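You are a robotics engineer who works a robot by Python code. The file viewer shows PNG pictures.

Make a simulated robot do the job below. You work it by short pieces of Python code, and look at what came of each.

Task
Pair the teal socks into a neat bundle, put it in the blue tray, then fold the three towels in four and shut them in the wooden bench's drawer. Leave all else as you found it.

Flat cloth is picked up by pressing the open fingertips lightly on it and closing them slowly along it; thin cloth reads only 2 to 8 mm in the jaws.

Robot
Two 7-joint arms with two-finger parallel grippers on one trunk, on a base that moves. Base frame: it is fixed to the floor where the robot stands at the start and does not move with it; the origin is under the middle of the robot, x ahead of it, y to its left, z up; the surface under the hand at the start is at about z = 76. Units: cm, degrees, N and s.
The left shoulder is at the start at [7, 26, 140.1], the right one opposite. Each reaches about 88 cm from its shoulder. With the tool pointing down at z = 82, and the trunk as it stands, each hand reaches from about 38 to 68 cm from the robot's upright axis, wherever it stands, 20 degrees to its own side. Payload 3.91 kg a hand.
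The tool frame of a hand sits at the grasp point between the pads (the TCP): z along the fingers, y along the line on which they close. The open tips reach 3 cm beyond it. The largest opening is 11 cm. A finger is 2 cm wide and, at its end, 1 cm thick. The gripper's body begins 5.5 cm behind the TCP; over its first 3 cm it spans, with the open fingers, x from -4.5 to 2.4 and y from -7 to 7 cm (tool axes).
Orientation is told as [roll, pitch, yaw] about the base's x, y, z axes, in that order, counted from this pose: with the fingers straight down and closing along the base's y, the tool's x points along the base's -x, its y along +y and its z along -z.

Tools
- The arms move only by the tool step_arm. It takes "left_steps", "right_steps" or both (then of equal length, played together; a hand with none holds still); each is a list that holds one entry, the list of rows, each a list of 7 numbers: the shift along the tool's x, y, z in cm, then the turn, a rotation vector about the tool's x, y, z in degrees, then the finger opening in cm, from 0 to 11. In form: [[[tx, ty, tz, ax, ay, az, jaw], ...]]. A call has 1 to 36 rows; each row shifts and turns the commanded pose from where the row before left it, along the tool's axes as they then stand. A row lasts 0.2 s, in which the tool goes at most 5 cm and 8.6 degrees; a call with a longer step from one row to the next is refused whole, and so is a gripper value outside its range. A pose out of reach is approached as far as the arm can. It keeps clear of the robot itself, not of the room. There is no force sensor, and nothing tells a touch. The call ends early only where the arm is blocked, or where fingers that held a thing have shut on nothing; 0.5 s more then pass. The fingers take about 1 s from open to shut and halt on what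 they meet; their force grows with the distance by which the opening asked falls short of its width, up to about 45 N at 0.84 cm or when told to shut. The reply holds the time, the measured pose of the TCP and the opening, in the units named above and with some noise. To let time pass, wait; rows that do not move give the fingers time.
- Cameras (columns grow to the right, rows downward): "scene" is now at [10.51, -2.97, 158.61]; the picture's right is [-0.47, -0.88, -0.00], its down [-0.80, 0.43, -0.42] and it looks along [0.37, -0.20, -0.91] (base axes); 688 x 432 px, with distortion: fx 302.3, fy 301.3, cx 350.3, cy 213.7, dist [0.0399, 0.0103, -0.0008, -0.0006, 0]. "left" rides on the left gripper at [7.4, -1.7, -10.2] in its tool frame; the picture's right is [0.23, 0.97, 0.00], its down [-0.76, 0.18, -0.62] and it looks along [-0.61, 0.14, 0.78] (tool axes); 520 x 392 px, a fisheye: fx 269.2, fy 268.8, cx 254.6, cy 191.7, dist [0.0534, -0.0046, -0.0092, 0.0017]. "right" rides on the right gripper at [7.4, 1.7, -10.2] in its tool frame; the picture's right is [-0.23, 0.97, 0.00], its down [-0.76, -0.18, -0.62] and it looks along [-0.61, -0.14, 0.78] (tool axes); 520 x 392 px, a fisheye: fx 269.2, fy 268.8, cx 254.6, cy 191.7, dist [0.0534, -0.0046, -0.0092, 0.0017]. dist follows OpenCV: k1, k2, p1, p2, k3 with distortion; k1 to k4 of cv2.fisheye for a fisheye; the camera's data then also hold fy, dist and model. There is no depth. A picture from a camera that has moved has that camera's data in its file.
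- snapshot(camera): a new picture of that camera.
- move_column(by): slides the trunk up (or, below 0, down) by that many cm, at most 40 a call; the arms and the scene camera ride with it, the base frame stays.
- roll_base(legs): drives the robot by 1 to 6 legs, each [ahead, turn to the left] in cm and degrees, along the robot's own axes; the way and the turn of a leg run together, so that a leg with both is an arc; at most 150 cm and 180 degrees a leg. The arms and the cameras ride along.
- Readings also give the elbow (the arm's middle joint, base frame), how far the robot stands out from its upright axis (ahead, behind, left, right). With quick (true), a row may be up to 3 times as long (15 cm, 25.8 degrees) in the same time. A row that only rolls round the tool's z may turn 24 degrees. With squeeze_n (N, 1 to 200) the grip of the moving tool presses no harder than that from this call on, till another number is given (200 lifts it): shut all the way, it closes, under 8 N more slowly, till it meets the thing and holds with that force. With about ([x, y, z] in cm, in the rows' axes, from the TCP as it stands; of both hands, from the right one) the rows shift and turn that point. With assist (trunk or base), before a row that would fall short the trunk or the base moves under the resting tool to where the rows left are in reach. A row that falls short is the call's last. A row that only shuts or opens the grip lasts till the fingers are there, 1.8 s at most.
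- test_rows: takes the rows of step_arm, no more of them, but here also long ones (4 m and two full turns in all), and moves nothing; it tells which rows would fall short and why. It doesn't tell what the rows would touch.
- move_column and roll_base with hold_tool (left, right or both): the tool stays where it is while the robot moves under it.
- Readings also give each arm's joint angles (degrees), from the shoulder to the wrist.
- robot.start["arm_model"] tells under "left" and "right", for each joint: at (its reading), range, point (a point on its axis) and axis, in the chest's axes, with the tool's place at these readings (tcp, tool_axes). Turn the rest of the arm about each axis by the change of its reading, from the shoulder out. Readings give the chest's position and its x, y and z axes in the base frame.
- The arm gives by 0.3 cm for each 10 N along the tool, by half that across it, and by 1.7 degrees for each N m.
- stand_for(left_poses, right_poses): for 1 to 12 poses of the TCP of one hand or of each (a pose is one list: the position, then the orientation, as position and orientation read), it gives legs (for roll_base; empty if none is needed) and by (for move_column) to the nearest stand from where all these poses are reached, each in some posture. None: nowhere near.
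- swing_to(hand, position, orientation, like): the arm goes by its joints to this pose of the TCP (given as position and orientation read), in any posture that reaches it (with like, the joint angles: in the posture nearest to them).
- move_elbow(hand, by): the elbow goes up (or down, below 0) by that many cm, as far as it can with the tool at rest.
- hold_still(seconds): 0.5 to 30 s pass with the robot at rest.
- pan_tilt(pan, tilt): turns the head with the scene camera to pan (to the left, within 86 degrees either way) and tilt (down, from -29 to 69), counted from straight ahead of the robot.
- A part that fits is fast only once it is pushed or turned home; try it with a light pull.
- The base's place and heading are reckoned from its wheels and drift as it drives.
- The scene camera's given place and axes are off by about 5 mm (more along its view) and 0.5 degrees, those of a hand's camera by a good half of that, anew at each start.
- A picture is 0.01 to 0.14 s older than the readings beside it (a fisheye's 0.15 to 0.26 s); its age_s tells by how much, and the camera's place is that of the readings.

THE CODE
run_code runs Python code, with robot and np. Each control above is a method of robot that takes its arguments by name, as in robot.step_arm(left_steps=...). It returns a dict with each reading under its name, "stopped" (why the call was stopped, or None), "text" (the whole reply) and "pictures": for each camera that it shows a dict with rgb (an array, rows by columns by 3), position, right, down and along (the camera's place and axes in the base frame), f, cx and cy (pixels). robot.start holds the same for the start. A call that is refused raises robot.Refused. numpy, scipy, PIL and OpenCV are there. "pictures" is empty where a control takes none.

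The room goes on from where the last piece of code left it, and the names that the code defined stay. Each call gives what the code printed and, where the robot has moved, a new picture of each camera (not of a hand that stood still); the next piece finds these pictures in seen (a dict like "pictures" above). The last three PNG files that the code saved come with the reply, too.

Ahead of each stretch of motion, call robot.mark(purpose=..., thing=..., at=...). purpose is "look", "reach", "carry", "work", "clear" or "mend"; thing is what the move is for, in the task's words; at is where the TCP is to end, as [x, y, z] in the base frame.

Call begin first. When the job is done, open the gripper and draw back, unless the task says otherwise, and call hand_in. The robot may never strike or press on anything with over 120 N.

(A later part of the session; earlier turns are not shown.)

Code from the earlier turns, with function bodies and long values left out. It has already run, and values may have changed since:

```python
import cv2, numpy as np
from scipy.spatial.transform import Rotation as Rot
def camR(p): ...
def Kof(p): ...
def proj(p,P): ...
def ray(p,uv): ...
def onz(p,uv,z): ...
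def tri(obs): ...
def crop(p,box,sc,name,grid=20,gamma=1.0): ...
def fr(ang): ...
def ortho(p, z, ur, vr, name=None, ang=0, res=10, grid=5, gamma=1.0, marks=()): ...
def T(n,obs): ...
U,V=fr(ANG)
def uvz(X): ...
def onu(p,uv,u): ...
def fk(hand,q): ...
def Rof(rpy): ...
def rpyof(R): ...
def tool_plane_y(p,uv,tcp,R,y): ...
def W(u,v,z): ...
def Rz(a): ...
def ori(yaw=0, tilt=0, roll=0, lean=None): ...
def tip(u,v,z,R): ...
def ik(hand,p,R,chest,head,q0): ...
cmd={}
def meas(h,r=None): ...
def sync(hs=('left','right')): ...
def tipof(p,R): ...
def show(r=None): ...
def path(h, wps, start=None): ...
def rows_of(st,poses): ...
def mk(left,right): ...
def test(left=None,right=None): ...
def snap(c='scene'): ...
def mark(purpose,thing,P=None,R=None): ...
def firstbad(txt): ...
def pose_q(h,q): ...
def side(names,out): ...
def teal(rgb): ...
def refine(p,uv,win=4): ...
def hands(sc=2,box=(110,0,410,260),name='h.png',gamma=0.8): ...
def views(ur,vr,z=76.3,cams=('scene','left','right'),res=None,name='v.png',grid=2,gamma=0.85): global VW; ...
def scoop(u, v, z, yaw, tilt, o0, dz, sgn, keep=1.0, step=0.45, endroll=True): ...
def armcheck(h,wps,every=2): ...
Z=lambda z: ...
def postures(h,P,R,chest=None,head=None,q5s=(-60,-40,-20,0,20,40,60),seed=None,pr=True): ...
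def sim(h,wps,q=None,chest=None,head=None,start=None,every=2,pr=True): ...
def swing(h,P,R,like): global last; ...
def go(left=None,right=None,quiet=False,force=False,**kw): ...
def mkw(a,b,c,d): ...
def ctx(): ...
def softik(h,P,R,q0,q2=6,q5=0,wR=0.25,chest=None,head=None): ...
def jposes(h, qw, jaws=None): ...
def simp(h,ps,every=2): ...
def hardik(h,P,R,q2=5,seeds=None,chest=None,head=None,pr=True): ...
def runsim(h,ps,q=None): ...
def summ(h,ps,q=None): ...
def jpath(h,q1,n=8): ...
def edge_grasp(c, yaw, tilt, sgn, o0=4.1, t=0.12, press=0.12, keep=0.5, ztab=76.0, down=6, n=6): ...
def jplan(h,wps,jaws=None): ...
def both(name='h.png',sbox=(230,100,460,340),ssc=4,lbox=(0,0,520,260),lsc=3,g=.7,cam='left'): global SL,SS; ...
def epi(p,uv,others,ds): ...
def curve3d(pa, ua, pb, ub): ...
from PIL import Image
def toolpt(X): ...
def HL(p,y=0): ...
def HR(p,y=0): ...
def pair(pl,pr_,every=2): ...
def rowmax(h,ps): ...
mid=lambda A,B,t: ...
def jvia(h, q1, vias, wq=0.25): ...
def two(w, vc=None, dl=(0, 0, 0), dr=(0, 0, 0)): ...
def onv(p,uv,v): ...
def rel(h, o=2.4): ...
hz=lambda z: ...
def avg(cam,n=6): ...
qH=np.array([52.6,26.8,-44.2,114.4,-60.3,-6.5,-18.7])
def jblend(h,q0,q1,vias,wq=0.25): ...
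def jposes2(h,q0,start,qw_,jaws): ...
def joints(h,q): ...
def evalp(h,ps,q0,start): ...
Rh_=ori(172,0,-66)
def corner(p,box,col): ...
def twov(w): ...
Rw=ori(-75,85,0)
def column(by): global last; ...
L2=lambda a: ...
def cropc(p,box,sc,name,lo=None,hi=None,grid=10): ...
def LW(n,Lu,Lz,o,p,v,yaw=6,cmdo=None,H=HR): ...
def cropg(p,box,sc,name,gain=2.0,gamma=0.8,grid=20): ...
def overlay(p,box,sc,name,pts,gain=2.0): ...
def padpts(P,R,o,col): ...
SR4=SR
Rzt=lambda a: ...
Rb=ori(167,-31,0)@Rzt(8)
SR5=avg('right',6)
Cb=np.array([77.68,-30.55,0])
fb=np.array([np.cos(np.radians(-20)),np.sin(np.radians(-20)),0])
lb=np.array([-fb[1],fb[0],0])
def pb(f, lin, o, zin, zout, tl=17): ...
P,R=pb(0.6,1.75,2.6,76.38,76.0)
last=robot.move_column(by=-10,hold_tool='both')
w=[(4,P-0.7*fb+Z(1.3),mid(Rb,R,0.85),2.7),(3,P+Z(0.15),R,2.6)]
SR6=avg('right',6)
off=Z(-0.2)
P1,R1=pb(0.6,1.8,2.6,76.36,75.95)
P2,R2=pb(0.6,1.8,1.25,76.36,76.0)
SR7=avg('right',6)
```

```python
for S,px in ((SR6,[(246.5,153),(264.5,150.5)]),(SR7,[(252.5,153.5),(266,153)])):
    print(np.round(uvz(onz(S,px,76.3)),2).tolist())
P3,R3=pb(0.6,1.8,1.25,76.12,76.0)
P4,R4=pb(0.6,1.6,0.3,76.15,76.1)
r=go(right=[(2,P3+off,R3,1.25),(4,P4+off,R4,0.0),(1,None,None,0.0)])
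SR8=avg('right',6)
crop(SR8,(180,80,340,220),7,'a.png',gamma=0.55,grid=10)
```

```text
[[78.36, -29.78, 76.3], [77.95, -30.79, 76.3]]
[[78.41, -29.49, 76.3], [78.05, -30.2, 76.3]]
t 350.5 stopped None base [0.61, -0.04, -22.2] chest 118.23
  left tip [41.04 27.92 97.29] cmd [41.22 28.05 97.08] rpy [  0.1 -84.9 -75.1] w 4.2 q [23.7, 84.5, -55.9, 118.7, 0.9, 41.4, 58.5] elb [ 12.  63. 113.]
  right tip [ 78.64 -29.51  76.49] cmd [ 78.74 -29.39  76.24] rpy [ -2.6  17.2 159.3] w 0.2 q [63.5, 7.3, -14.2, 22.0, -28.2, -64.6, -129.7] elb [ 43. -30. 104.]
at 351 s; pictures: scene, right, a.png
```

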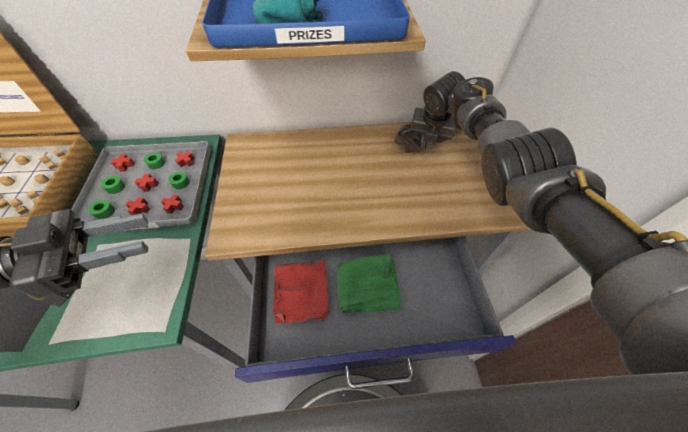

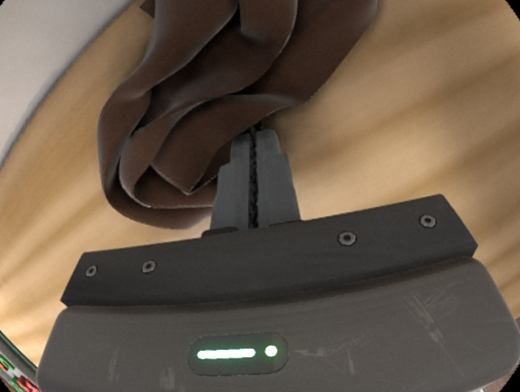

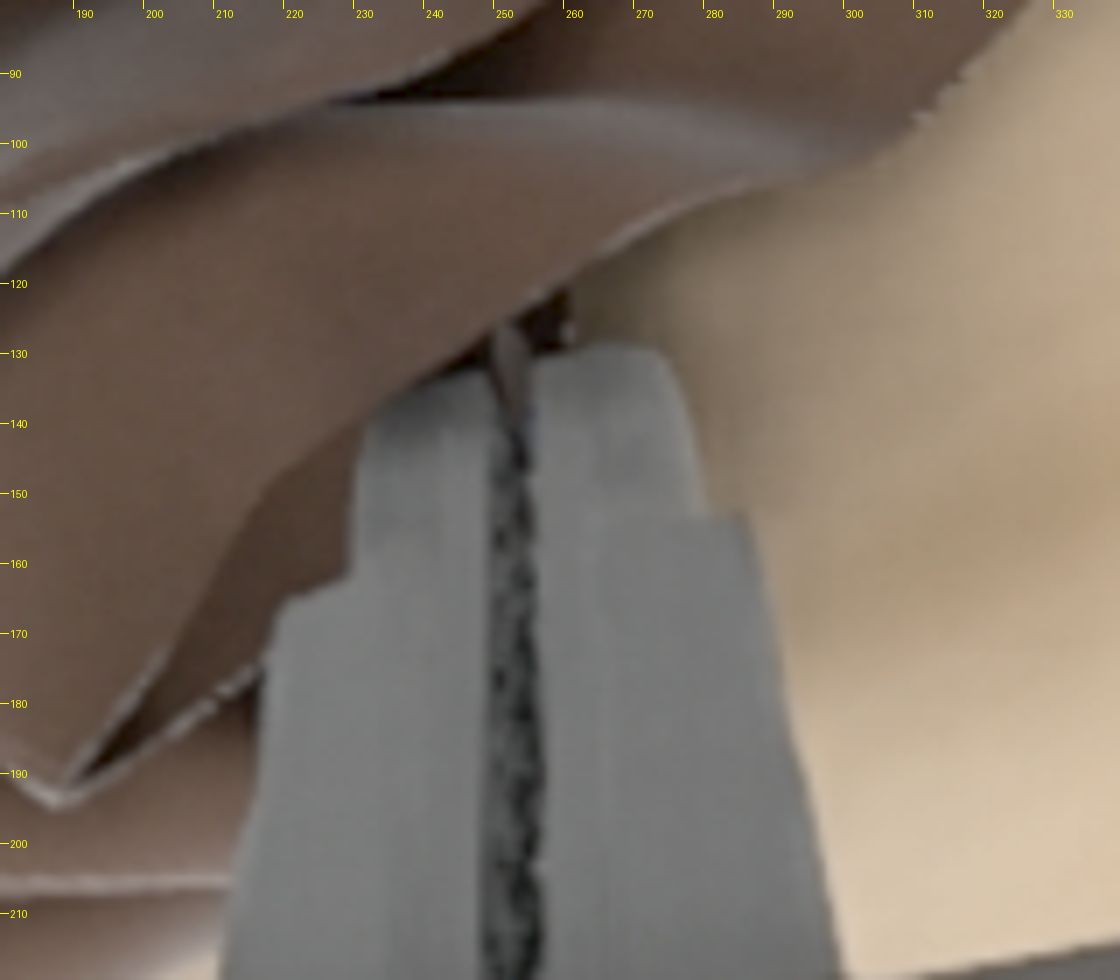

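```python
R0=cmd['right'][1]
wl_=[(3,(77.6,-29.3,78.0),R0,0),(4,(71.5,-27.5,84.5),mid(R0,Rh_,0.18),0),(9,(53.5,-3,99.2),Rh_,0)]
ps=path('right',wl_)
o,J,a,b=evalp('right',ps,None,cmd['right'])
print(a,b)
for i in range(len(ps)):
    p,R,_=ps[i]; camp=uvz(p+R@np.array([7.4,1.7,-10.2]))
    print(np.round(o[i,:8],0),np.round(J[i,3:6],0).tolist(),np.round(camp,0),np.round(tipof(p,R),0))
print(robot.test_rows(right_steps=[rows_of(cmd['right'],ps)])['text'])
```

```text
4.76622668151714 7.359894755534863
[  64.    7.  -14.   21.  -27.  -64. -131.    0.] [[43.0, -30.0, 105.0], [65.0, -31.0, 99.0], [72.0, -28.0, 98.0]] [ 81. -33.  91.] [ 79. -29.  77.]
[  62.    8.  -14.   26.  -31.  -68. -127.    0.] [[42.0, -30.0, 103.0], [65.0, -32.0, 100.0], [72.0, -28.0, 98.0]] [ 80. -33.  92.] [ 78. -29.  77.]
[  60.    8.  -12.   32.  -35.  -71. -124.    0.] [[42.0, -31.0, 102.0], [65.0, -32.0, 100.0], [71.0, -28.0, 99.0]] [ 80. -33.  93.] [ 78. -29.  78.]
[  58.    9.   -6.   39.  -41.  -76. -121.    0.] [[41.0, -31.0, 101.0], [64.0, -33.0, 100.0], [70.0, -29.0, 100.0]] [ 79. -33.  94.] [ 77. -29.  79.]
[  55.    8.    3.   46.  -50.  -83. -118.    0.] [[40.0, -31.0, 99.0], [63.0, -35.0, 101.0], [69.0, -29.0, 102.0]] [ 77. -33.  95.] [ 75. -29.  81.]
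[  53.    4.   16.   54.  -59.  -92. -117.    0.] [[39.0, -30.0, 98.0], [62.0, -35.0, 101.0], [67.0, -30.0, 104.0]] [ 76. -33.  97.] [ 73. -28.  83.]
[  53.   -2.   31.   61.  -65. -102. -120.    0.] [[39.0, -26.0, 97.0], [60.0, -35.0, 101.0], [65.0, -31.0, 105.0]] [ 74. -34.  98.] [ 72. -28.  84.]
[  54.  -10.   46.   69.  -65. -112. -130.    0.] [[39.0, -22.0, 98.0], [59.0, -34.0, 101.0], [63.0, -32.0, 107.0]] [ 72. -33.  99.] [ 70. -26.  86.]
[  46.  -13.   29.   85.  -11. -113. -170.    1.] [[36.0, -19.0, 94.0], [55.0, -29.0, 103.0], [61.0, -31.0, 108.0]] [ 70. -32. 101.] [ 67. -24.  88.]
[  46.  -20.   35.   89.  -14. -113. -170.    3.] [[35.0, -15.0, 95.0], [54.0, -27.0, 103.0], [60.0, -29.0, 107.0]] [ 68. -30. 102.] [ 65. -20.  90.]
[  45.  -21.   29.   90.   -5. -113. -170.    7.] [[35.0, -14.0, 95.0], [54.0, -23.0, 104.0], [60.0, -26.0, 108.0]] [ 66. -27. 103.] [ 62. -16.  93.]
[  35.  -21.    8.  103.   16. -113. -170.   10.] [[31.0, -13.0, 91.0], [49.0, -17.0, 105.0], [54.0, -20.0, 110.0]] [ 63. -24. 103.] [ 59. -13.  95.]
[  29.  -21.   -6.  114.   31. -113. -170.   12.] [[27.0, -12.0, 89.0], [43.0, -13.0, 106.0], [48.0, -17.0, 110.0]] [ 62. -22. 104.] [57. -9. 96.]
[  26.  -21.  -14.  120.   42. -113. -170.   13.] [[25.0, -12.0, 88.0], [40.0, -10.0, 106.0], [45.0, -15.0, 110.0]] [ 60. -19. 104.] [55. -6. 98.]
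[  24.  -21.  -20.  124.   49. -113. -170.   14.] [[25.0, -12.0, 88.0], [37.0, -9.0, 107.0], [42.0, -14.0, 111.0]] [ 59. -17. 104.] [54. -4. 99.]
[  24.  -21.  -22.  127.   53. -113. -170.   14.] [[24.0, -11.0, 87.0], [36.0, -8.0, 107.0], [41.0, -13.0, 111.0]] [ 59. -17. 103.] [54. -3. 99.]
every row is in reach
at 351 s; pictures: scene
```

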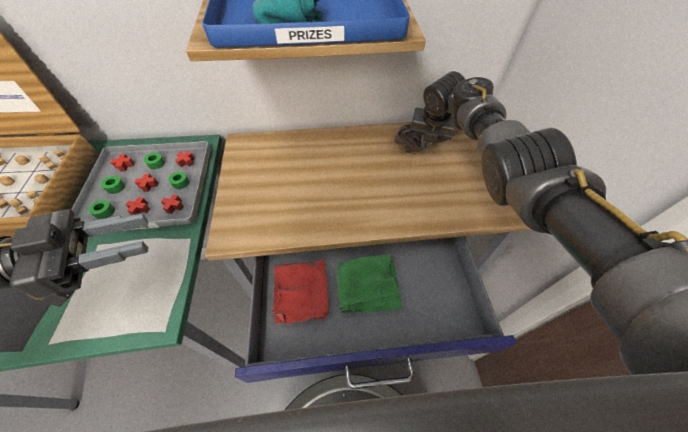

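```python
R1_=ori(162,-27,-3)
ps1=path('right',[(3,(77.7,-29.3,77.8),mid(R0,R1_,0.35),0),(3,(74,-28.3,81.5),R1_,0),(2,(70,-27,84),ori(164,-33,-6),0)])[:6]
o,J,a,b=evalp('right',ps1,None,cmd['right']); qa=o[-1,:7]; print(qa.round(0))
qHa=np.array(qH,float)
qs=jblend('right',qa,qHa,[(0.22,(68.5,-26,86)),(0.6,(58,-14,93.5))])
q0=np.array(last['right_joint angles'])
qw=[(3,o[2,:7]),(3,qa),(3,qs[0]),(5,qs[1]),(7,qHa)]
ps=jposes('right',qw,[0]*5)
o,J,a,b=evalp('right',ps,None,cmd['right'])
print(a,b)
for i in range(len(ps)):
    p,R,_=ps[i]; camp=uvz(p+R@np.array([7.4,1.7,-10.2]))
    print(np.round(o[i,:8],0),np.round(J[i,3:6],0).tolist(),np.round(camp,0),np.round(tipof(p,R),1))
print(robot.test_rows(right_steps=[rows_of(cmd['right'],ps)])['text'])
```

```text
[  45.    9.   -5.   67.  -46.  -83. -116.]
3.735336501647639 9.767276599566207
[  64.    7.  -15.   21.  -27.  -64. -130.    0.] [[43.0, -30.0, 104.0], [65.0, -31.0, 99.0], [72.0, -28.0, 97.0]] [ 81. -33.  91.] [ 78.7 -29.5  76.5]
[  61.    8.  -15.   29.  -31.  -67. -127.    0.] [[42.0, -31.0, 102.0], [65.0, -32.0, 99.0], [71.0, -28.0, 98.0]] [ 80. -33.  92.] [ 78.4 -29.5  77. ]
[  57.    9.  -14.   37.  -34.  -70. -124.    0.] [[41.0, -31.0, 101.0], [64.0, -32.0, 99.0], [70.0, -27.0, 98.0]] [ 79. -32.  92.] [ 77.9 -28.9  77.6]
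[  54.    9.  -12.   46.  -38.  -75. -121.    0.] [[40.0, -31.0, 99.0], [63.0, -31.0, 99.0], [69.0, -27.0, 99.0]] [ 78. -31.  93.] [ 76.9 -28.3  78.5]
[  50.    9.   -8.   56.  -42.  -80. -118.    0.] [[38.0, -32.0, 97.0], [61.0, -32.0, 100.0], [67.0, -26.0, 100.0]] [ 76. -31.  95.] [ 75.4 -28.3  79.8]
[  46.    9.   -6.   66.  -45.  -83. -117.    0.] [[36.0, -32.0, 94.0], [59.0, -32.0, 100.0], [64.0, -26.0, 101.0]] [ 74. -30.  96.] [ 74.2 -28.   81.3]
[  40.   10.   -7.   78.  -46.  -82. -115.    0.] [[34.0, -32.0, 92.0], [56.0, -31.0, 100.0], [61.0, -25.0, 101.0]] [ 71. -30.  98.] [ 72.8 -27.6  82.8]
[  34.   13.   -9.   91.  -45.  -79. -113.    0.] [[31.0, -34.0, 89.0], [52.0, -31.0, 99.0], [56.0, -25.0, 101.0]] [ 67. -29.  99.] [ 70.5 -27.1  84.1]
[  30.   14.   -8.  100.  -46.  -77. -113.    0.] [[28.0, -35.0, 88.0], [48.0, -32.0, 99.0], [53.0, -25.0, 101.0]] [ 64. -28. 100.] [ 68.7 -25.7  85.9]
[  28.   10.   -1.  105.  -56.  -73. -111.    0.] [[28.0, -33.0, 87.0], [47.0, -32.0, 100.0], [51.0, -26.0, 102.0]] [ 62. -28. 102.] [ 67.8 -23.8  88.5]
[ 30.  11.   3. 108. -76. -64. -94.   0.] [[29.0, -33.0, 88.0], [46.0, -34.0, 103.0], [49.0, -26.0, 103.0]] [ 60. -27. 104.] [ 66.1 -21.2  90.9]
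[ 32.  18.  -4. 112. -82. -51. -78.   0.] [[29.0, -38.0, 89.0], [46.0, -35.0, 106.0], [47.0, -27.0, 104.0]] [ 59. -26. 105.] [ 63.4 -18.4  92.5]
[ 34.  24. -10. 116. -82. -39. -68.   0.] [[29.0, -41.0, 91.0], [45.0, -35.0, 108.0], [46.0, -28.0, 105.0]] [ 57. -25. 105.] [ 60.4 -16.   93.2]
[ 36.  27. -13. 117. -82. -32. -61.   0.] [[30.0, -42.0, 92.0], [45.0, -34.0, 108.0], [46.0, -27.0, 106.0]] [ 57. -24. 104.] [ 58.1 -13.8  93.4]
[ 37.  26. -16. 117. -82. -27. -54.   0.] [[30.0, -42.0, 93.0], [45.0, -33.0, 109.0], [46.0, -26.0, 106.0]] [ 57. -23. 104.] [ 56.6 -11.3  93.7]
[ 38.  24. -18. 116. -82. -23. -46.   0.] [[31.0, -41.0, 93.0], [46.0, -32.0, 109.0], [46.0, -25.0, 106.0]] [ 57. -21. 103.] [55.2 -8.2 94.5]
[ 40.  22. -19. 115. -82. -19. -39.   0.] [[32.0, -39.0, 93.0], [46.0, -30.0, 109.0], [47.0, -23.0, 106.0]] [ 57. -18. 103.] [53.8 -5.  95.6]
[ 42.  19. -21. 114. -82. -16. -33.   0.] [[33.0, -38.0, 93.0], [47.0, -28.0, 110.0], [47.0, -21.0, 107.0]] [ 56. -15. 103.] [52.4 -2.  96.9]
[ 43.  17. -22. 113. -82. -14. -27.   0.] [[34.0, -36.0, 93.0], [47.0, -26.0, 110.0], [47.0, -19.0, 108.0]] [ 56. -13. 103.] [51.2  0.5 98. ]
[ 44.  15. -23. 113. -82. -12. -24.   0.] [[35.0, -35.0, 94.0], [48.0, -25.0, 111.0], [47.0, -18.0, 108.0]] [ 56. -11. 103.] [50.3  2.2 98.9]
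[ 44.  15. -23. 113. -82. -12. -22.   0.] [[35.0, -35.0, 94.0], [48.0, -24.0, 111.0], [47.0, -17.0, 108.0]] [ 55. -11. 103.] [49.9  2.8 99.3]
every row is in reach
at 351 s; pictures: scene
```

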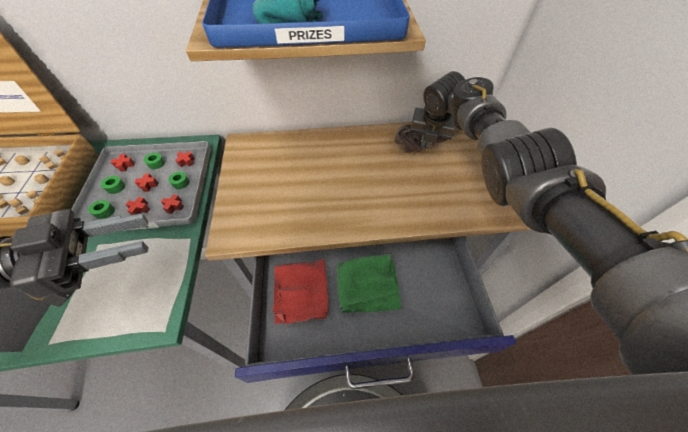

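```python
ps1=path('right',[(3,(78.0,-29.3,77.7),ori(161,-24,-3),0),(3,(75,-28.3,81.0),ori(165,-39,-6),0),(3,(70,-26,85),ori(172,-48,-12),0)])
o,J,a,b=evalp('right',ps1,None,cmd['right']); print(o[:,:7].round(0)); qa=o[5,:7]
qs=jblend('right',qa,qHa,[(0.25,(68.5,-24,86)),(0.62,(58,-12,93.5))])
qw=[(3,o[2,:7]),(3,qa),(4,qs[0]),(5,qs[1]),(7,qHa)]
ps=jposes('right',qw,[0]*5)
o,J,a,b=evalp('right',ps,None,cmd['right'])
print(a,b)
for i in range(len(ps)):
    p,R,_=ps[i]; camp=uvz(p+R@np.array([7.4,1.7,-10.2]))
    print(np.round(o[i,:8],0),np.round(J[i,3:6],0).tolist(),np.round(camp,0),np.round(tipof(p,R),1))
print(robot.test_rows(right_steps=[rows_of(cmd['right'],ps)])['text'])
```

```text
[[  62.    8.  -15.   26.  -29.  -65. -128.]
 [  58.    9.  -15.   36.  -32.  -68. -125.]
 [  54.   10.  -15.   44.  -34.  -69. -122.]
 [  49.   12.  -15.   55.  -36.  -70. -120.]
 [  44.   14.  -15.   66.  -37.  -70. -119.]
 [  40.   16.  -16.   76.  -36.  -69. -118.]
 [  36.   16.  -12.   84.  -41.  -68. -117.]
 [  32.   16.   -8.   92.  -48.  -67. -116.]
 [  30.   17.   -6.   95.  -51.  -64. -115.]]
3.771407851177459 7.975496585658644
[  63.    7.  -15.   22.  -28.  -64. -130.    0.] [[42.0, -30.0, 104.0], [65.0, -31.0, 99.0], [72.0, -28.0, 97.0]] [ 81. -32.  91.] [ 78.7 -29.3  76.4]
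[  59.    8.  -15.   32.  -31.  -67. -126.    0.] [[41.0, -31.0, 102.0], [64.0, -31.0, 99.0], [71.0, -27.0, 97.0]] [ 80. -32.  92.] [ 78.4 -29.1  76.8]
[  55.   10.  -16.   43.  -33.  -69. -123.    0.] [[40.0, -32.0, 99.0], [63.0, -31.0, 98.0], [69.0, -27.0, 98.0]] [ 79. -32.  92.] [ 78.2 -28.9  77.5]
[  50.   11.  -16.   53.  -34.  -69. -121.    0.] [[38.0, -33.0, 96.0], [61.0, -32.0, 98.0], [67.0, -27.0, 97.0]] [ 77. -31.  93.] [ 77.7 -28.6  78.2]
[  44.   14.  -17.   65.  -35.  -69. -120.    0.] [[35.0, -34.0, 94.0], [58.0, -32.0, 97.0], [64.0, -27.0, 97.0]] [ 75. -31.  94.] [ 76.5 -28.2  79.1]
[  40.   16.  -17.   75.  -35.  -69. -119.    0.] [[33.0, -36.0, 92.0], [56.0, -32.0, 97.0], [61.0, -27.0, 98.0]] [ 72. -30.  96.] [ 75.2 -28.   80.8]
[  37.   17.  -16.   83.  -35.  -68. -118.    0.] [[32.0, -37.0, 91.0], [54.0, -32.0, 98.0], [59.0, -27.0, 99.0]] [ 70. -30.  97.] [ 74.1 -27.9  82.8]
[  33.   18.  -14.   90.  -38.  -66. -117.    0.] [[30.0, -37.0, 90.0], [51.0, -33.0, 98.0], [56.0, -27.0, 99.0]] [ 68. -30.  98.] [ 72.5 -27.1  84.1]
[  30.   18.  -10.   95.  -43.  -64. -115.    0.] [[28.0, -37.0, 88.0], [49.0, -34.0, 98.0], [54.0, -27.0, 99.0]] [ 65. -30.  99.] [ 70.5 -25.6  84.9]
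[  28.   16.   -6.  100.  -52.  -62. -109.    0.] [[27.0, -36.0, 87.0], [48.0, -34.0, 98.0], [52.0, -27.0, 99.0]] [ 63. -29.  99.] [ 68.7 -23.8  85.9]
[  28.   16.   -3.  103.  -63.  -57. -100.    0.] [[27.0, -36.0, 87.0], [47.0, -34.0, 100.0], [50.0, -27.0, 100.0]] [ 62. -28. 100.] [ 67.  -21.3  87.5]
[ 29.  17.  -3. 107. -73. -51. -89.   0.] [[28.0, -37.0, 88.0], [46.0, -35.0, 102.0], [49.0, -27.0, 102.0]] [ 60. -27. 102.] [ 64.8 -18.5  89.5]
[ 31.  18.  -3. 110. -80. -43. -79.   0.] [[29.0, -37.0, 89.0], [46.0, -35.0, 104.0], [48.0, -27.0, 103.0]] [ 59. -25. 103.] [ 62.3 -15.8  91.4]
[ 33.  21.  -7. 113. -82. -35. -69.   0.] [[29.0, -39.0, 90.0], [45.0, -34.0, 106.0], [47.0, -27.0, 104.0]] [ 58. -24. 103.] [ 59.8 -13.5  92.7]
[ 34.  23. -11. 114. -82. -29. -61.   0.] [[30.0, -40.0, 91.0], [45.0, -34.0, 107.0], [46.0, -27.0, 105.0]] [ 58. -23. 103.] [ 58.1 -11.8  93.4]
[ 36.  23. -13. 114. -82. -26. -54.   0.] [[30.0, -40.0, 92.0], [46.0, -33.0, 108.0], [47.0, -26.0, 105.0]] [ 57. -22. 103.] [57.  -9.9 94.1]
[ 37.  22. -15. 114. -82. -22. -47.   0.] [[31.0, -40.0, 92.0], [46.0, -32.0, 108.0], [47.0, -24.0, 106.0]] [ 57. -20. 103.] [55.7 -7.3 95. ]
[ 39.  20. -17. 114. -82. -19. -39.   0.] [[32.0, -38.0, 92.0], [47.0, -30.0, 109.0], [47.0, -23.0, 106.0]] [ 57. -18. 103.] [54.2 -4.4 96.1]
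[ 41.  18. -20. 113. -82. -16. -33.   0.] [[33.0, -37.0, 93.0], [47.0, -28.0, 110.0], [47.0, -21.0, 107.0]] [ 57. -15. 103.] [52.7 -1.6 97.2]
[ 43.  16. -21. 113. -82. -14. -27.   0.] [[34.0, -36.0, 93.0], [47.0, -26.0, 110.0], [47.0, -19.0, 108.0]] [ 56. -13. 103.] [51.4  0.7 98.2]
[ 44.  15. -23. 113. -82. -12. -24.   0.] [[35.0, -35.0, 94.0], [48.0, -25.0, 111.0], [47.0, -18.0, 108.0]] [ 56. -11. 103.] [50.3  2.2 99. ]
[ 44.  15. -23. 113. -82. -12. -22.   0.] [[35.0, -35.0, 94.0], [48.0, -24.0, 111.0], [47.0, -17.0, 108.0]] [ 55. -11. 103.] [49.9  2.8 99.3]
every row is in reach
at 351 s; pictures: scene
```

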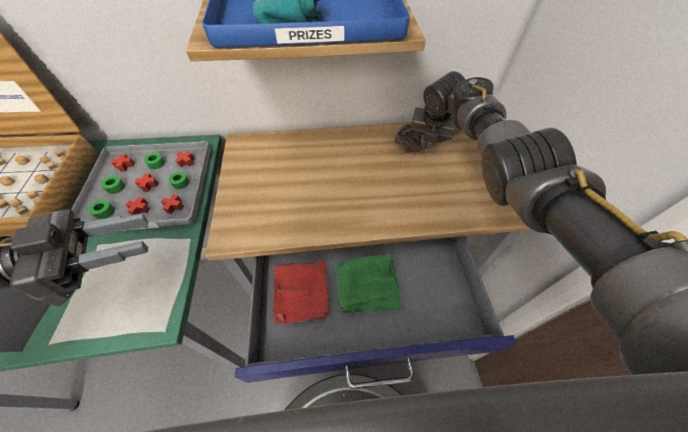

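```python
mark('carry','brown towel',(50,3,99.3),Rh_)
r=go(right=ps)
```

```text
t 355.4 stopped None base [0.61, -0.04, -22.2] chest 118.05
  left tip [41.07 27.93 97.25] cmd [41.22 28.05 97.08] rpy [ -0.  -84.9 -75. ] w 4.2 q [23.8, 84.6, -55.8, 118.8, 0.9, 41.3, 58.7] elb [ 12.  63. 113.]
  right tip [49.77  2.67 99.39] cmd [49.94  2.8  99.27] rpy [-66.    0.3 172.1] w 0.2 q [48.8, 22.9, -35.3, 114.8, -69.0, -8.5, -19.4] elb [ 36. -39.  96.]
at 355 s; pictures: scene, right
```

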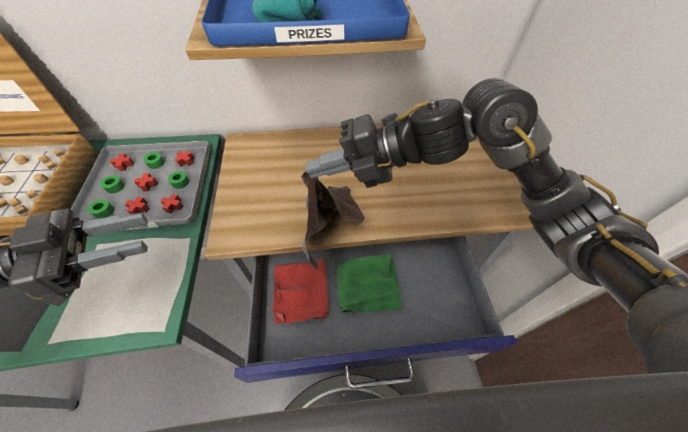

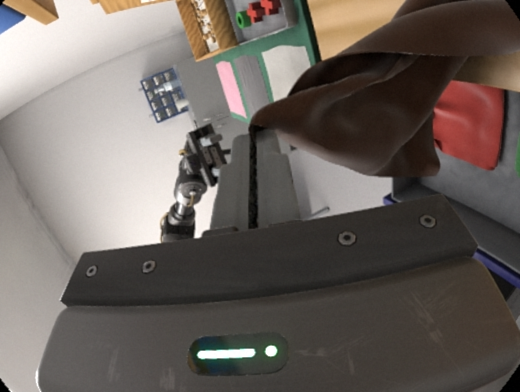

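```python
mark('carry','brown towel',(50,3,117.7),Rh_)
last=robot.move_column(by=18.5,hold_tool='left'); print(last['stopped']); sync(); cmd['right'][2]=0.0; show()
```

```text
None
t 358.9 stopped None base [0.61, -0.04, -22.1] chest 136.58
  left tip [41.05 27.91 97.16] cmd [41.05 27.91 97.16] rpy [ -0.3 -84.9 -74.7] w 4.2 q [19.4, 65.9, -65.5, 93.1, -3.0, 50.9, 38.9] elb [ 15.  59. 120.]
  right tip [ 49.8    2.68 117.76] cmd [ 49.8    2.68 117.76] rpy [-65.9   0.3 172.1] w 0.2 q [48.6, 22.8, -35.3, 114.7, -69.0, -8.5, -19.8] elb [ 36. -39. 115.]
at 359 s; pictures: scene, right
```

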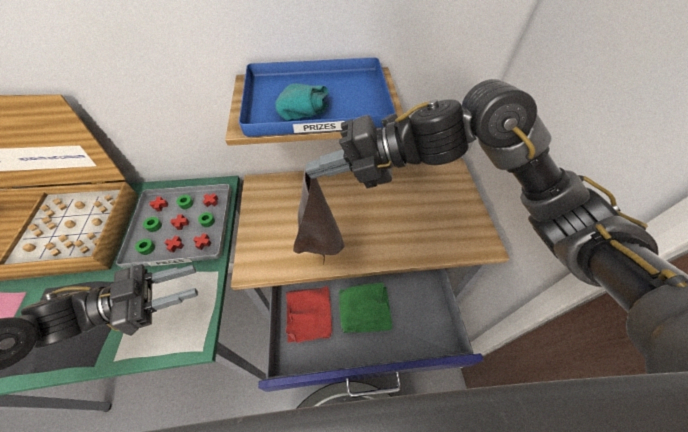

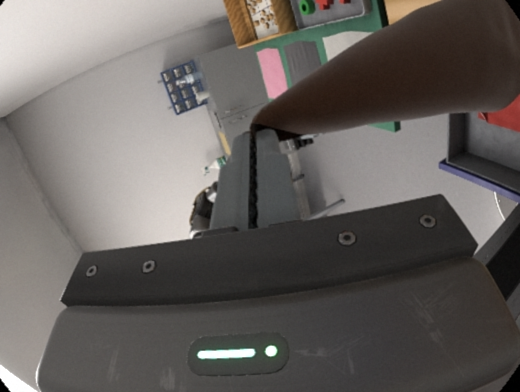

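```python
import time
time.sleep(1.5)
BL1=avg('left',4); BS1=avg('scene',4); BR1=avg('right',4)
crop(BL1,(100,0,420,260),4,'a.png',gamma=0.6)
crop(BS1,(260,160,400,340),5,'b.png',gamma=0.6)
crop(BR1,(220,20,520,260),4,'c.png',gamma=0.6)
```

```text
at 364 s; pictures: a.png, b.png, c.png
```

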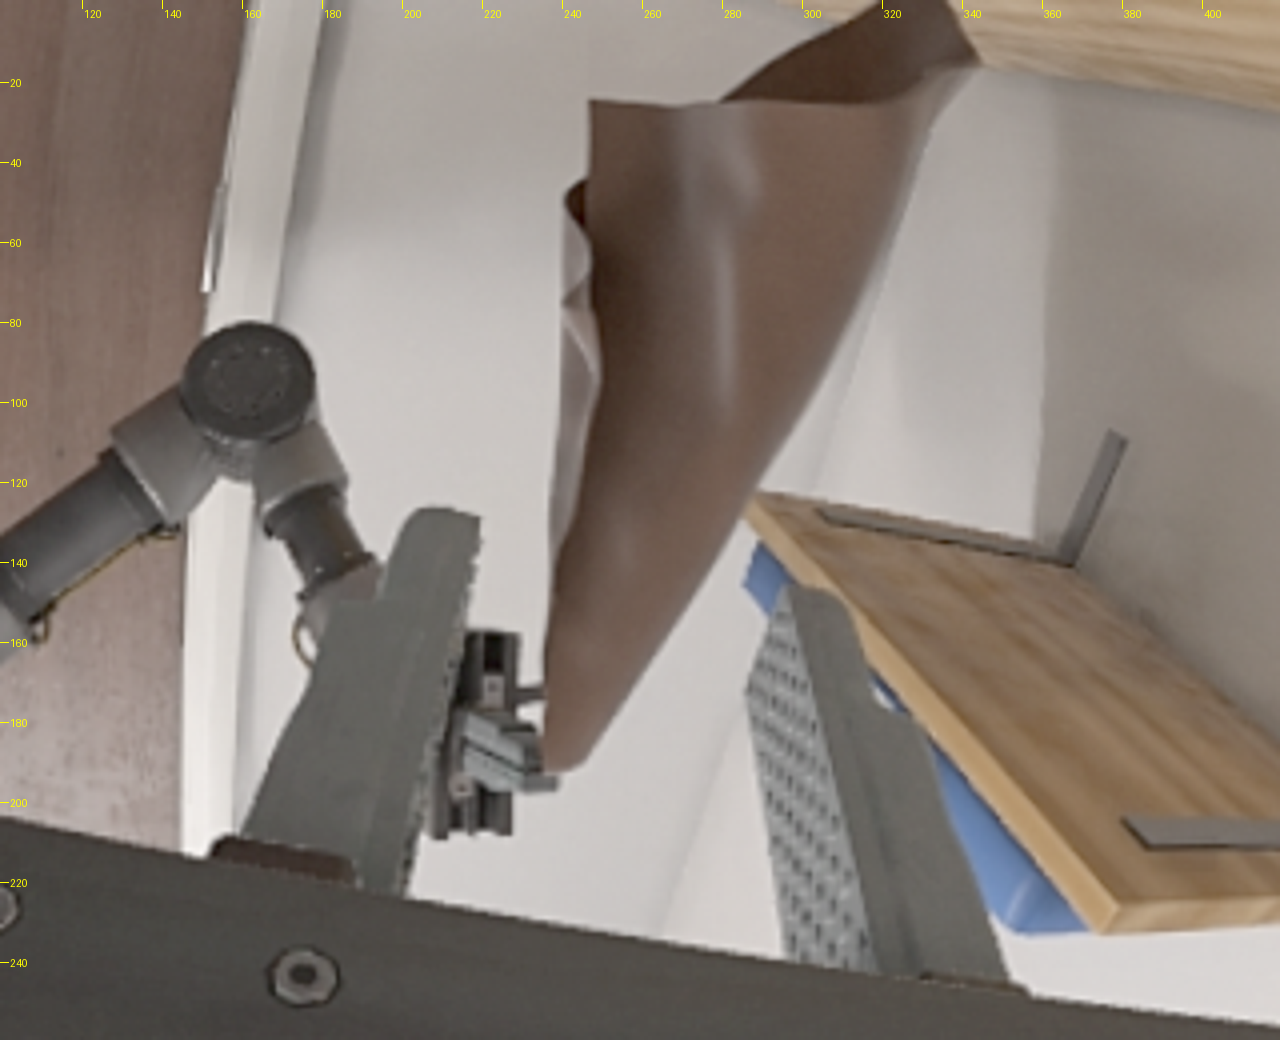

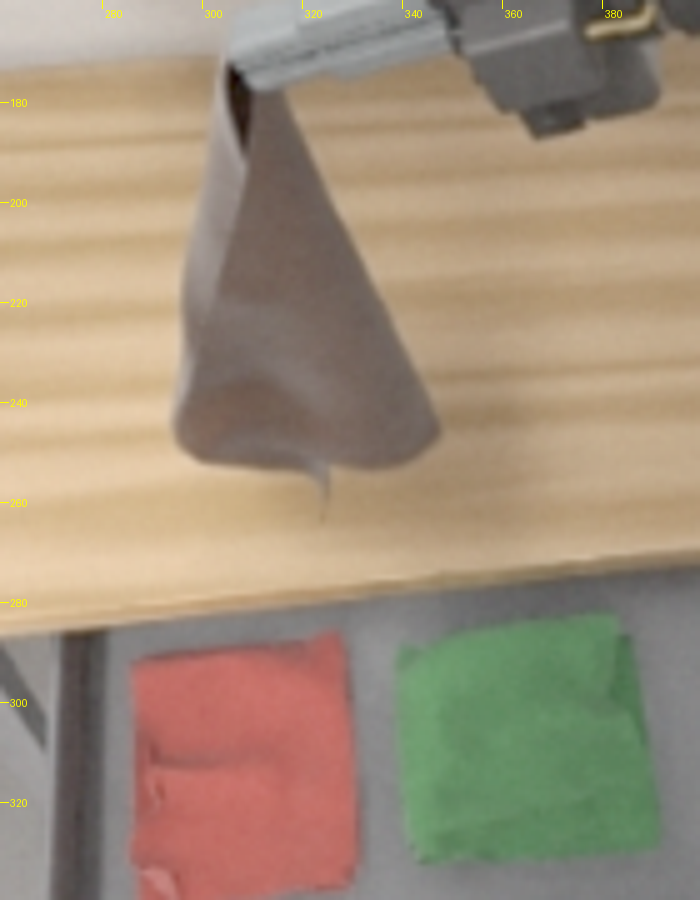

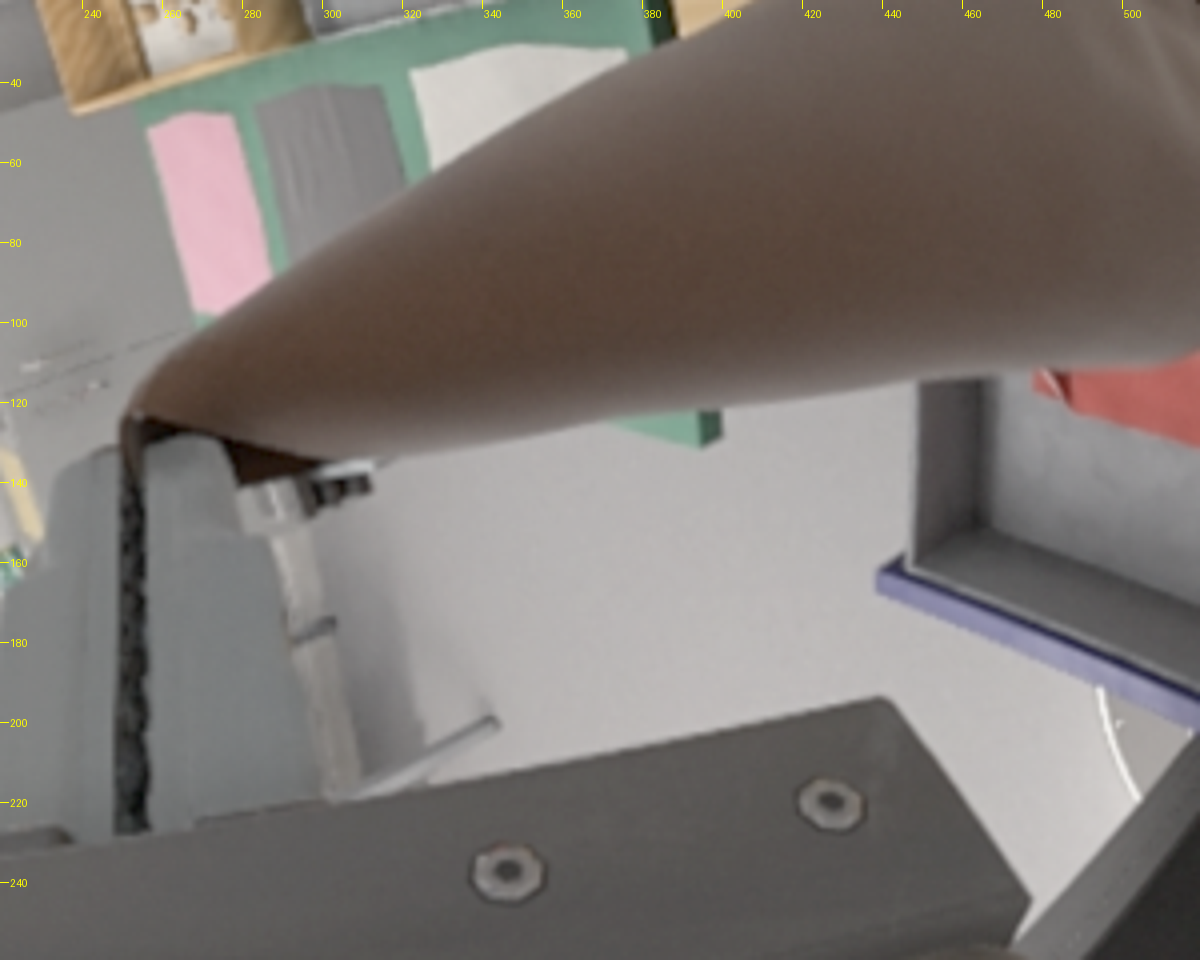

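```python
Xc=T('corner',[(BL1,(246.5,24.3)),(BS1,(324,263.5))])
print(uvz(Xc), np.linalg.norm(uvz(Xc)-[49.8,2.68,117.76]))
X2=T('fold',[(BL1,(343,15)),(BS1,(347,245))])
Image.fromarray(np.rot90((255*(BL1['rgb']/255.)**0.6).astype(np.uint8),2)).resize((1300,980),Image.BICUBIC).save('a.png')
crop(BS1,(285,215,355,275),14,'b.png',gamma=0.6,grid=10)
crop(BL1,(225,10,305,150),7,'c.png',gamma=0.5,grid=10)
print(uvz(BL1['position']))
```

```text
corner [ 43.02 -14.9   90.06] uv 45.47 2.3 [0.25, 0.25]
[45.47  2.3  90.06] 28.036203047152053
fold [ 53.21 -24.02  82.3 ] uv 58.34 -2.34 [4.23, 4.23]
[35.84 40.84 91.06]
at 364 s; pictures: a.png, b.png, c.png
```

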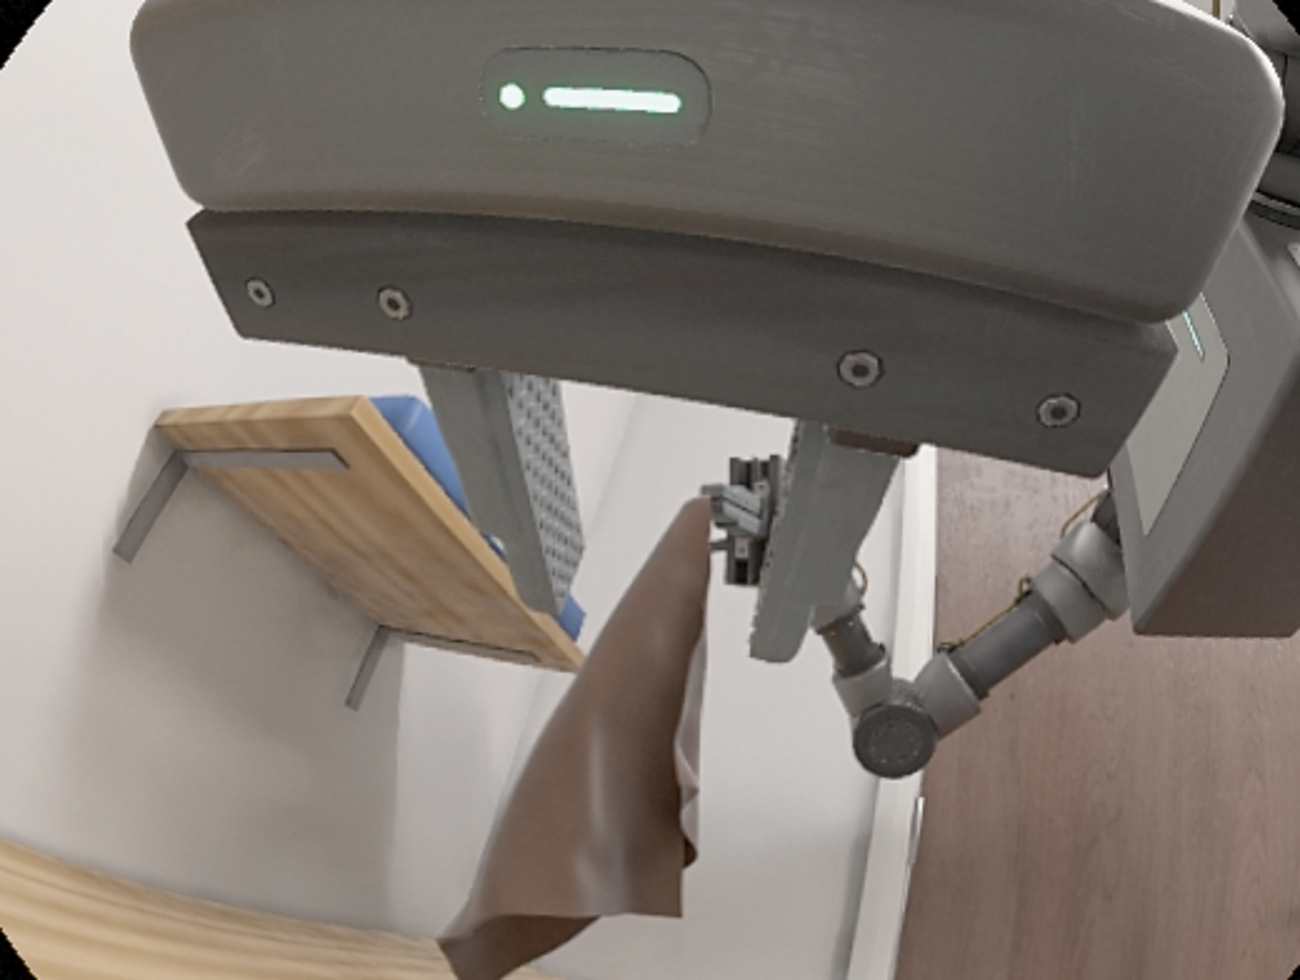

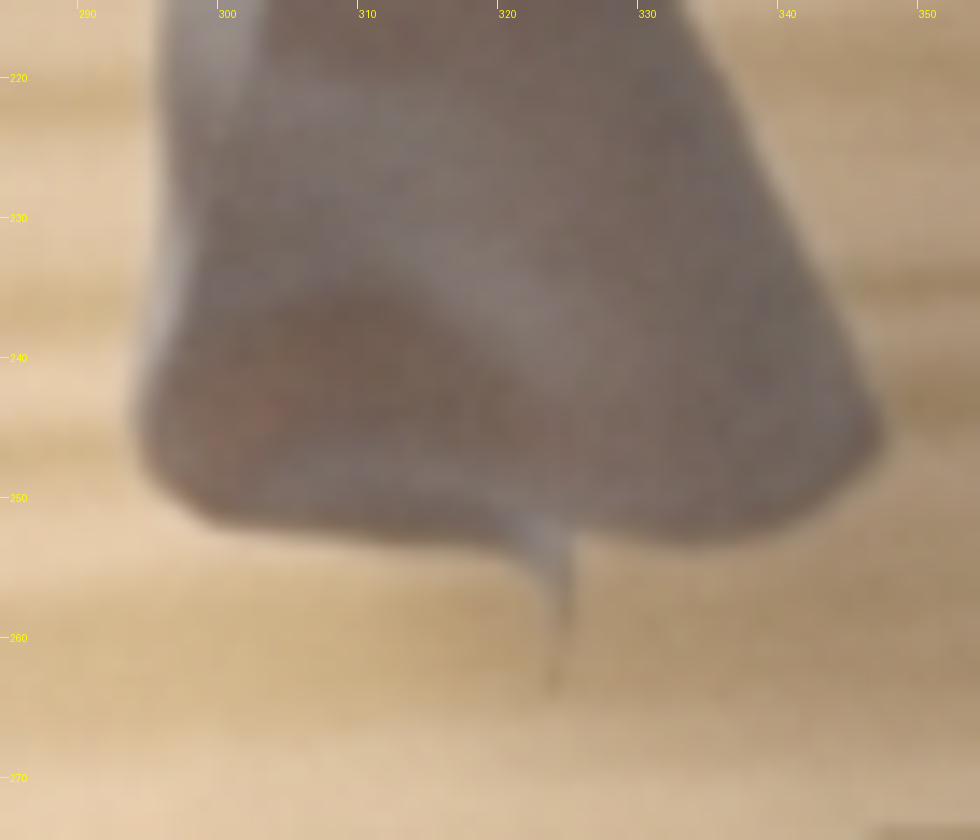

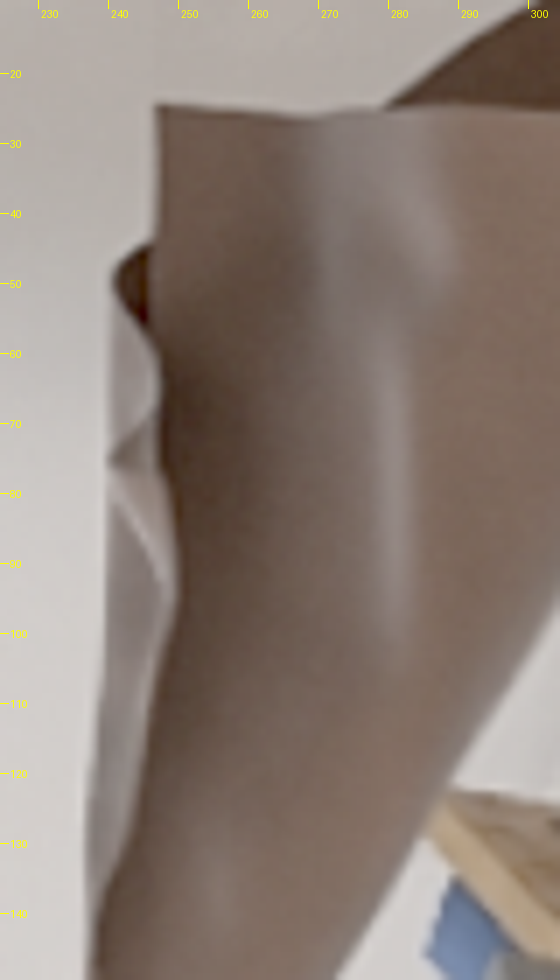

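```python
for s in [(294,245),(296,249),(300,252),(305,252.5)]:
    X=T('D',[(BL1,(239.8,76)),(BS1,s)]); print(uvz(X).round(1),np.linalg.norm(uvz(X)-[49.8,2.68,117.76]).round(1))
for l in [(249.5,93),(246.5,62),(240.5,50)]:
    for s in [(294,245),(300,252),(318,253),(335,253)]:
        X,e=tri([(BL1,l),(BS1,s)]); print(l,s,uvz(X).round(1),e)
print(np.round(uvz(Rw[:,2]),2), np.round(uvz(ori(-92,88,0)[:,2]),2), np.round(uvz(ori(-92,88,0)[:,0]),2))
```

```text
D [45.41 -9.82 97.25] uv 45.78 7.9 [1.02, 1.02]
[45.8  7.9 97.2] 21.5
D [44.98 -9.88 97.  ] uv 45.41 7.69 [0.53, 0.53]
[45.4  7.7 97. ] 21.8
D [ 44.5  -10.41  96.86] uv 45.16 7.02 [0.05, 0.05]
[45.2  7.  96.9] 21.8
D [ 44.16 -11.35  96.88] uv 45.2 6.02 [0.21, 0.21]
[45.2  6.  96.9] 21.6
(249.5, 93) (294, 245) [46.4  8.2 98.5] [0.17, 0.17]
(249.5, 93) (300, 252) [45.7  7.4 98.1] [1.15, 1.15]
(249.5, 93) (318, 253) [46.   3.9 98.4] [2.13, 2.13]
(249.5, 93) (335, 253) [46.2  0.5 98.8] [2.96, 2.96]
(246.5, 62) (294, 245) [46.4  8.1 95.5] [1.32, 1.32]
(246.5, 62) (300, 252) [45.8  7.2 95.1] [0.33, 0.33]
(246.5, 62) (318, 253) [46.1  3.4 95. ] [0.54, 0.54]
(246.5, 62) (335, 253) [46.5 -0.2 95.1] [1.27, 1.27]
(240.5, 50) (294, 245) [46.1  8.  94.6] [2.1, 2.1]
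(240.5, 50) (300, 252) [45.5  7.  94.1] [1.12, 1.12]
(240.5, 50) (318, 253) [45.7  3.2 94. ] [0.32, 0.32]
(240.5, 50) (335, 253) [46.1 -0.5 93.9] [0.34, 0.34]
[ 0.26 -0.96 -0.09] [-0.03 -1.   -0.03] [ 0.    0.03 -1.  ]
at 364 s; pictures: none, as the robot has not moved
```

```python
Rg=ori(-88,87,0)
mark('reach','brown towel',(45.3,16,97.8),Rg)
ps=path('left',[(5,(45.0,16,97.8),Rg,4.0)])
o,J,a,b=evalp('left',ps,None,cmd['left']); print(o[-1,:8].round(0),a,b)
r=go(left=ps)
time.sleep(0.4)
BL2=avg('left',6); BS2=avg('scene',6)
crop(BL2,(180,20,340,200),6,'a.png',gamma=0.5,grid=10)
```

```text
[ 36.  51. -73.  88. -17.  49.  35.   0.] 3.7494458132716435 3.2657904381049367
t 365.3 stopped None base [0.61, -0.04, -22.1] chest 136.58
  left tip [45.01 15.99 97.9 ] cmd [45.  16.  97.8] rpy [ -2.5 -86.9 -85.5] w 4.2 q [35.6, 50.8, -71.9, 88.0, -19.1, 49.0, 34.6] elb [ 24.  53. 116.]
  right tip [ 49.82   2.68 117.83] cmd [ 49.8    2.68 117.76] rpy [-66.    0.3 172.1] w 0.2 q [48.6, 22.8, -35.3, 114.7, -69.0, -8.5, -19.7] elb [ 36. -39. 115.]
at 365 s; pictures: scene, left, a.png
```

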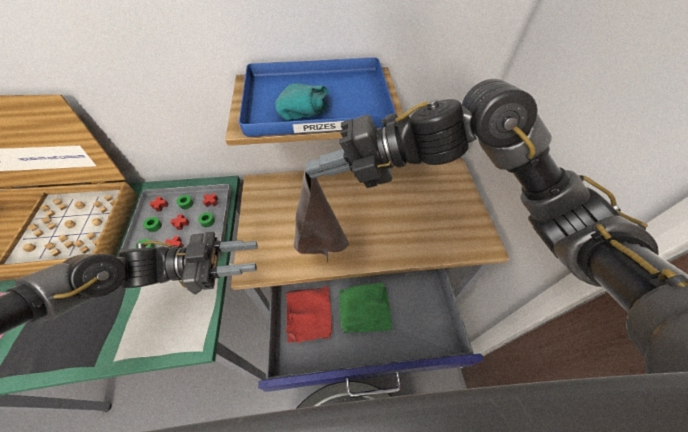

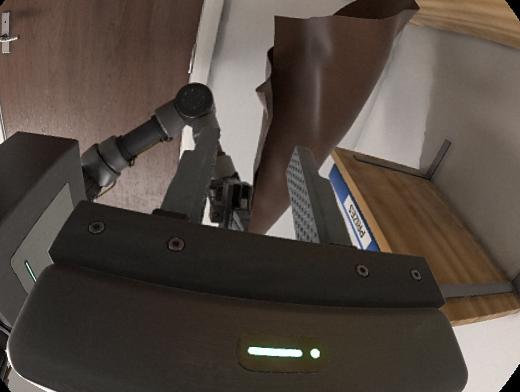

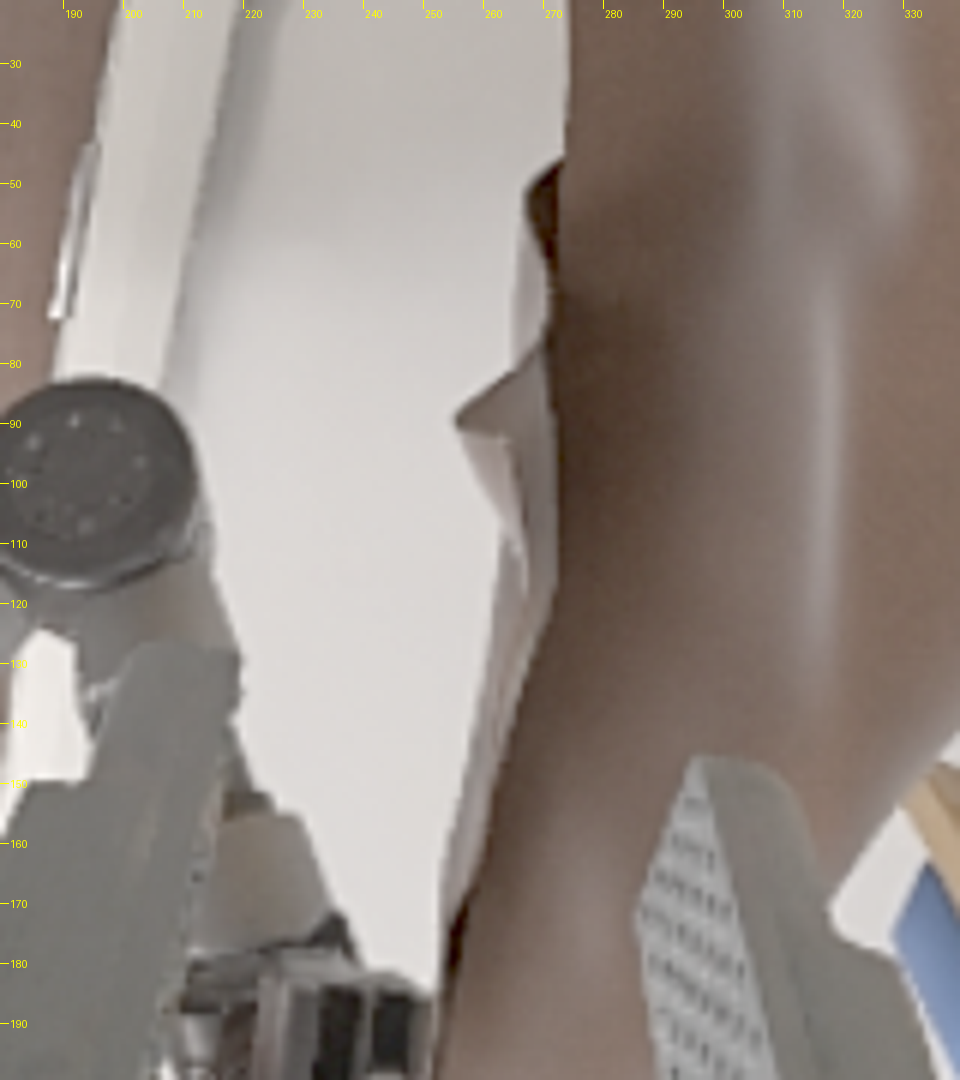

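```python
def leftmost(S,box):
    g=S['rgb'][box[1]:box[3],box[0]:box[2]].astype(float).mean(2); m=g<120
    ys,xs=np.nonzero(m); i=xs.argmin(); return xs[i]+box[0],ys[i]+box[1]
for i in range(8):
    S=snap('left'); print(leftmost(S,(235,78,290,105)),leftmost(S,(240,12,300,25)),end=' | ')
BL2=avg('left',6); BS2=avg('scene',6)
crop(BL2,(235,40,305,140),10,'a.png',gamma=0.5,grid=10)
crop(BS2,(285,195,355,275),12,'b.png',gamma=0.6,grid=10)
side(['a.png','b.png'],'c.png')
```

```text
(np.int64(255), np.int64(89)) (np.int64(248), np.int64(15)) | (np.int64(256), np.int64(88)) (np.int64(274), np.int64(15)) | (np.int64(255), np.int64(89)) (np.int64(274), np.int64(15)) | (np.int64(255), np.int64(90)) (np.int64(274), np.int64(15)) | (np.int64(255), np.int64(89)) (np.int64(274), np.int64(15)) | (np.int64(256), np.int64(88)) (np.int64(274), np.int64(15)) | (np.int64(255), np.int64(89)) (np.int64(274), np.int64(15)) | (np.int64(255), np.int64(89)) (np.int64(274), np.int64(15)) |
at 365 s; pictures: c.png
```

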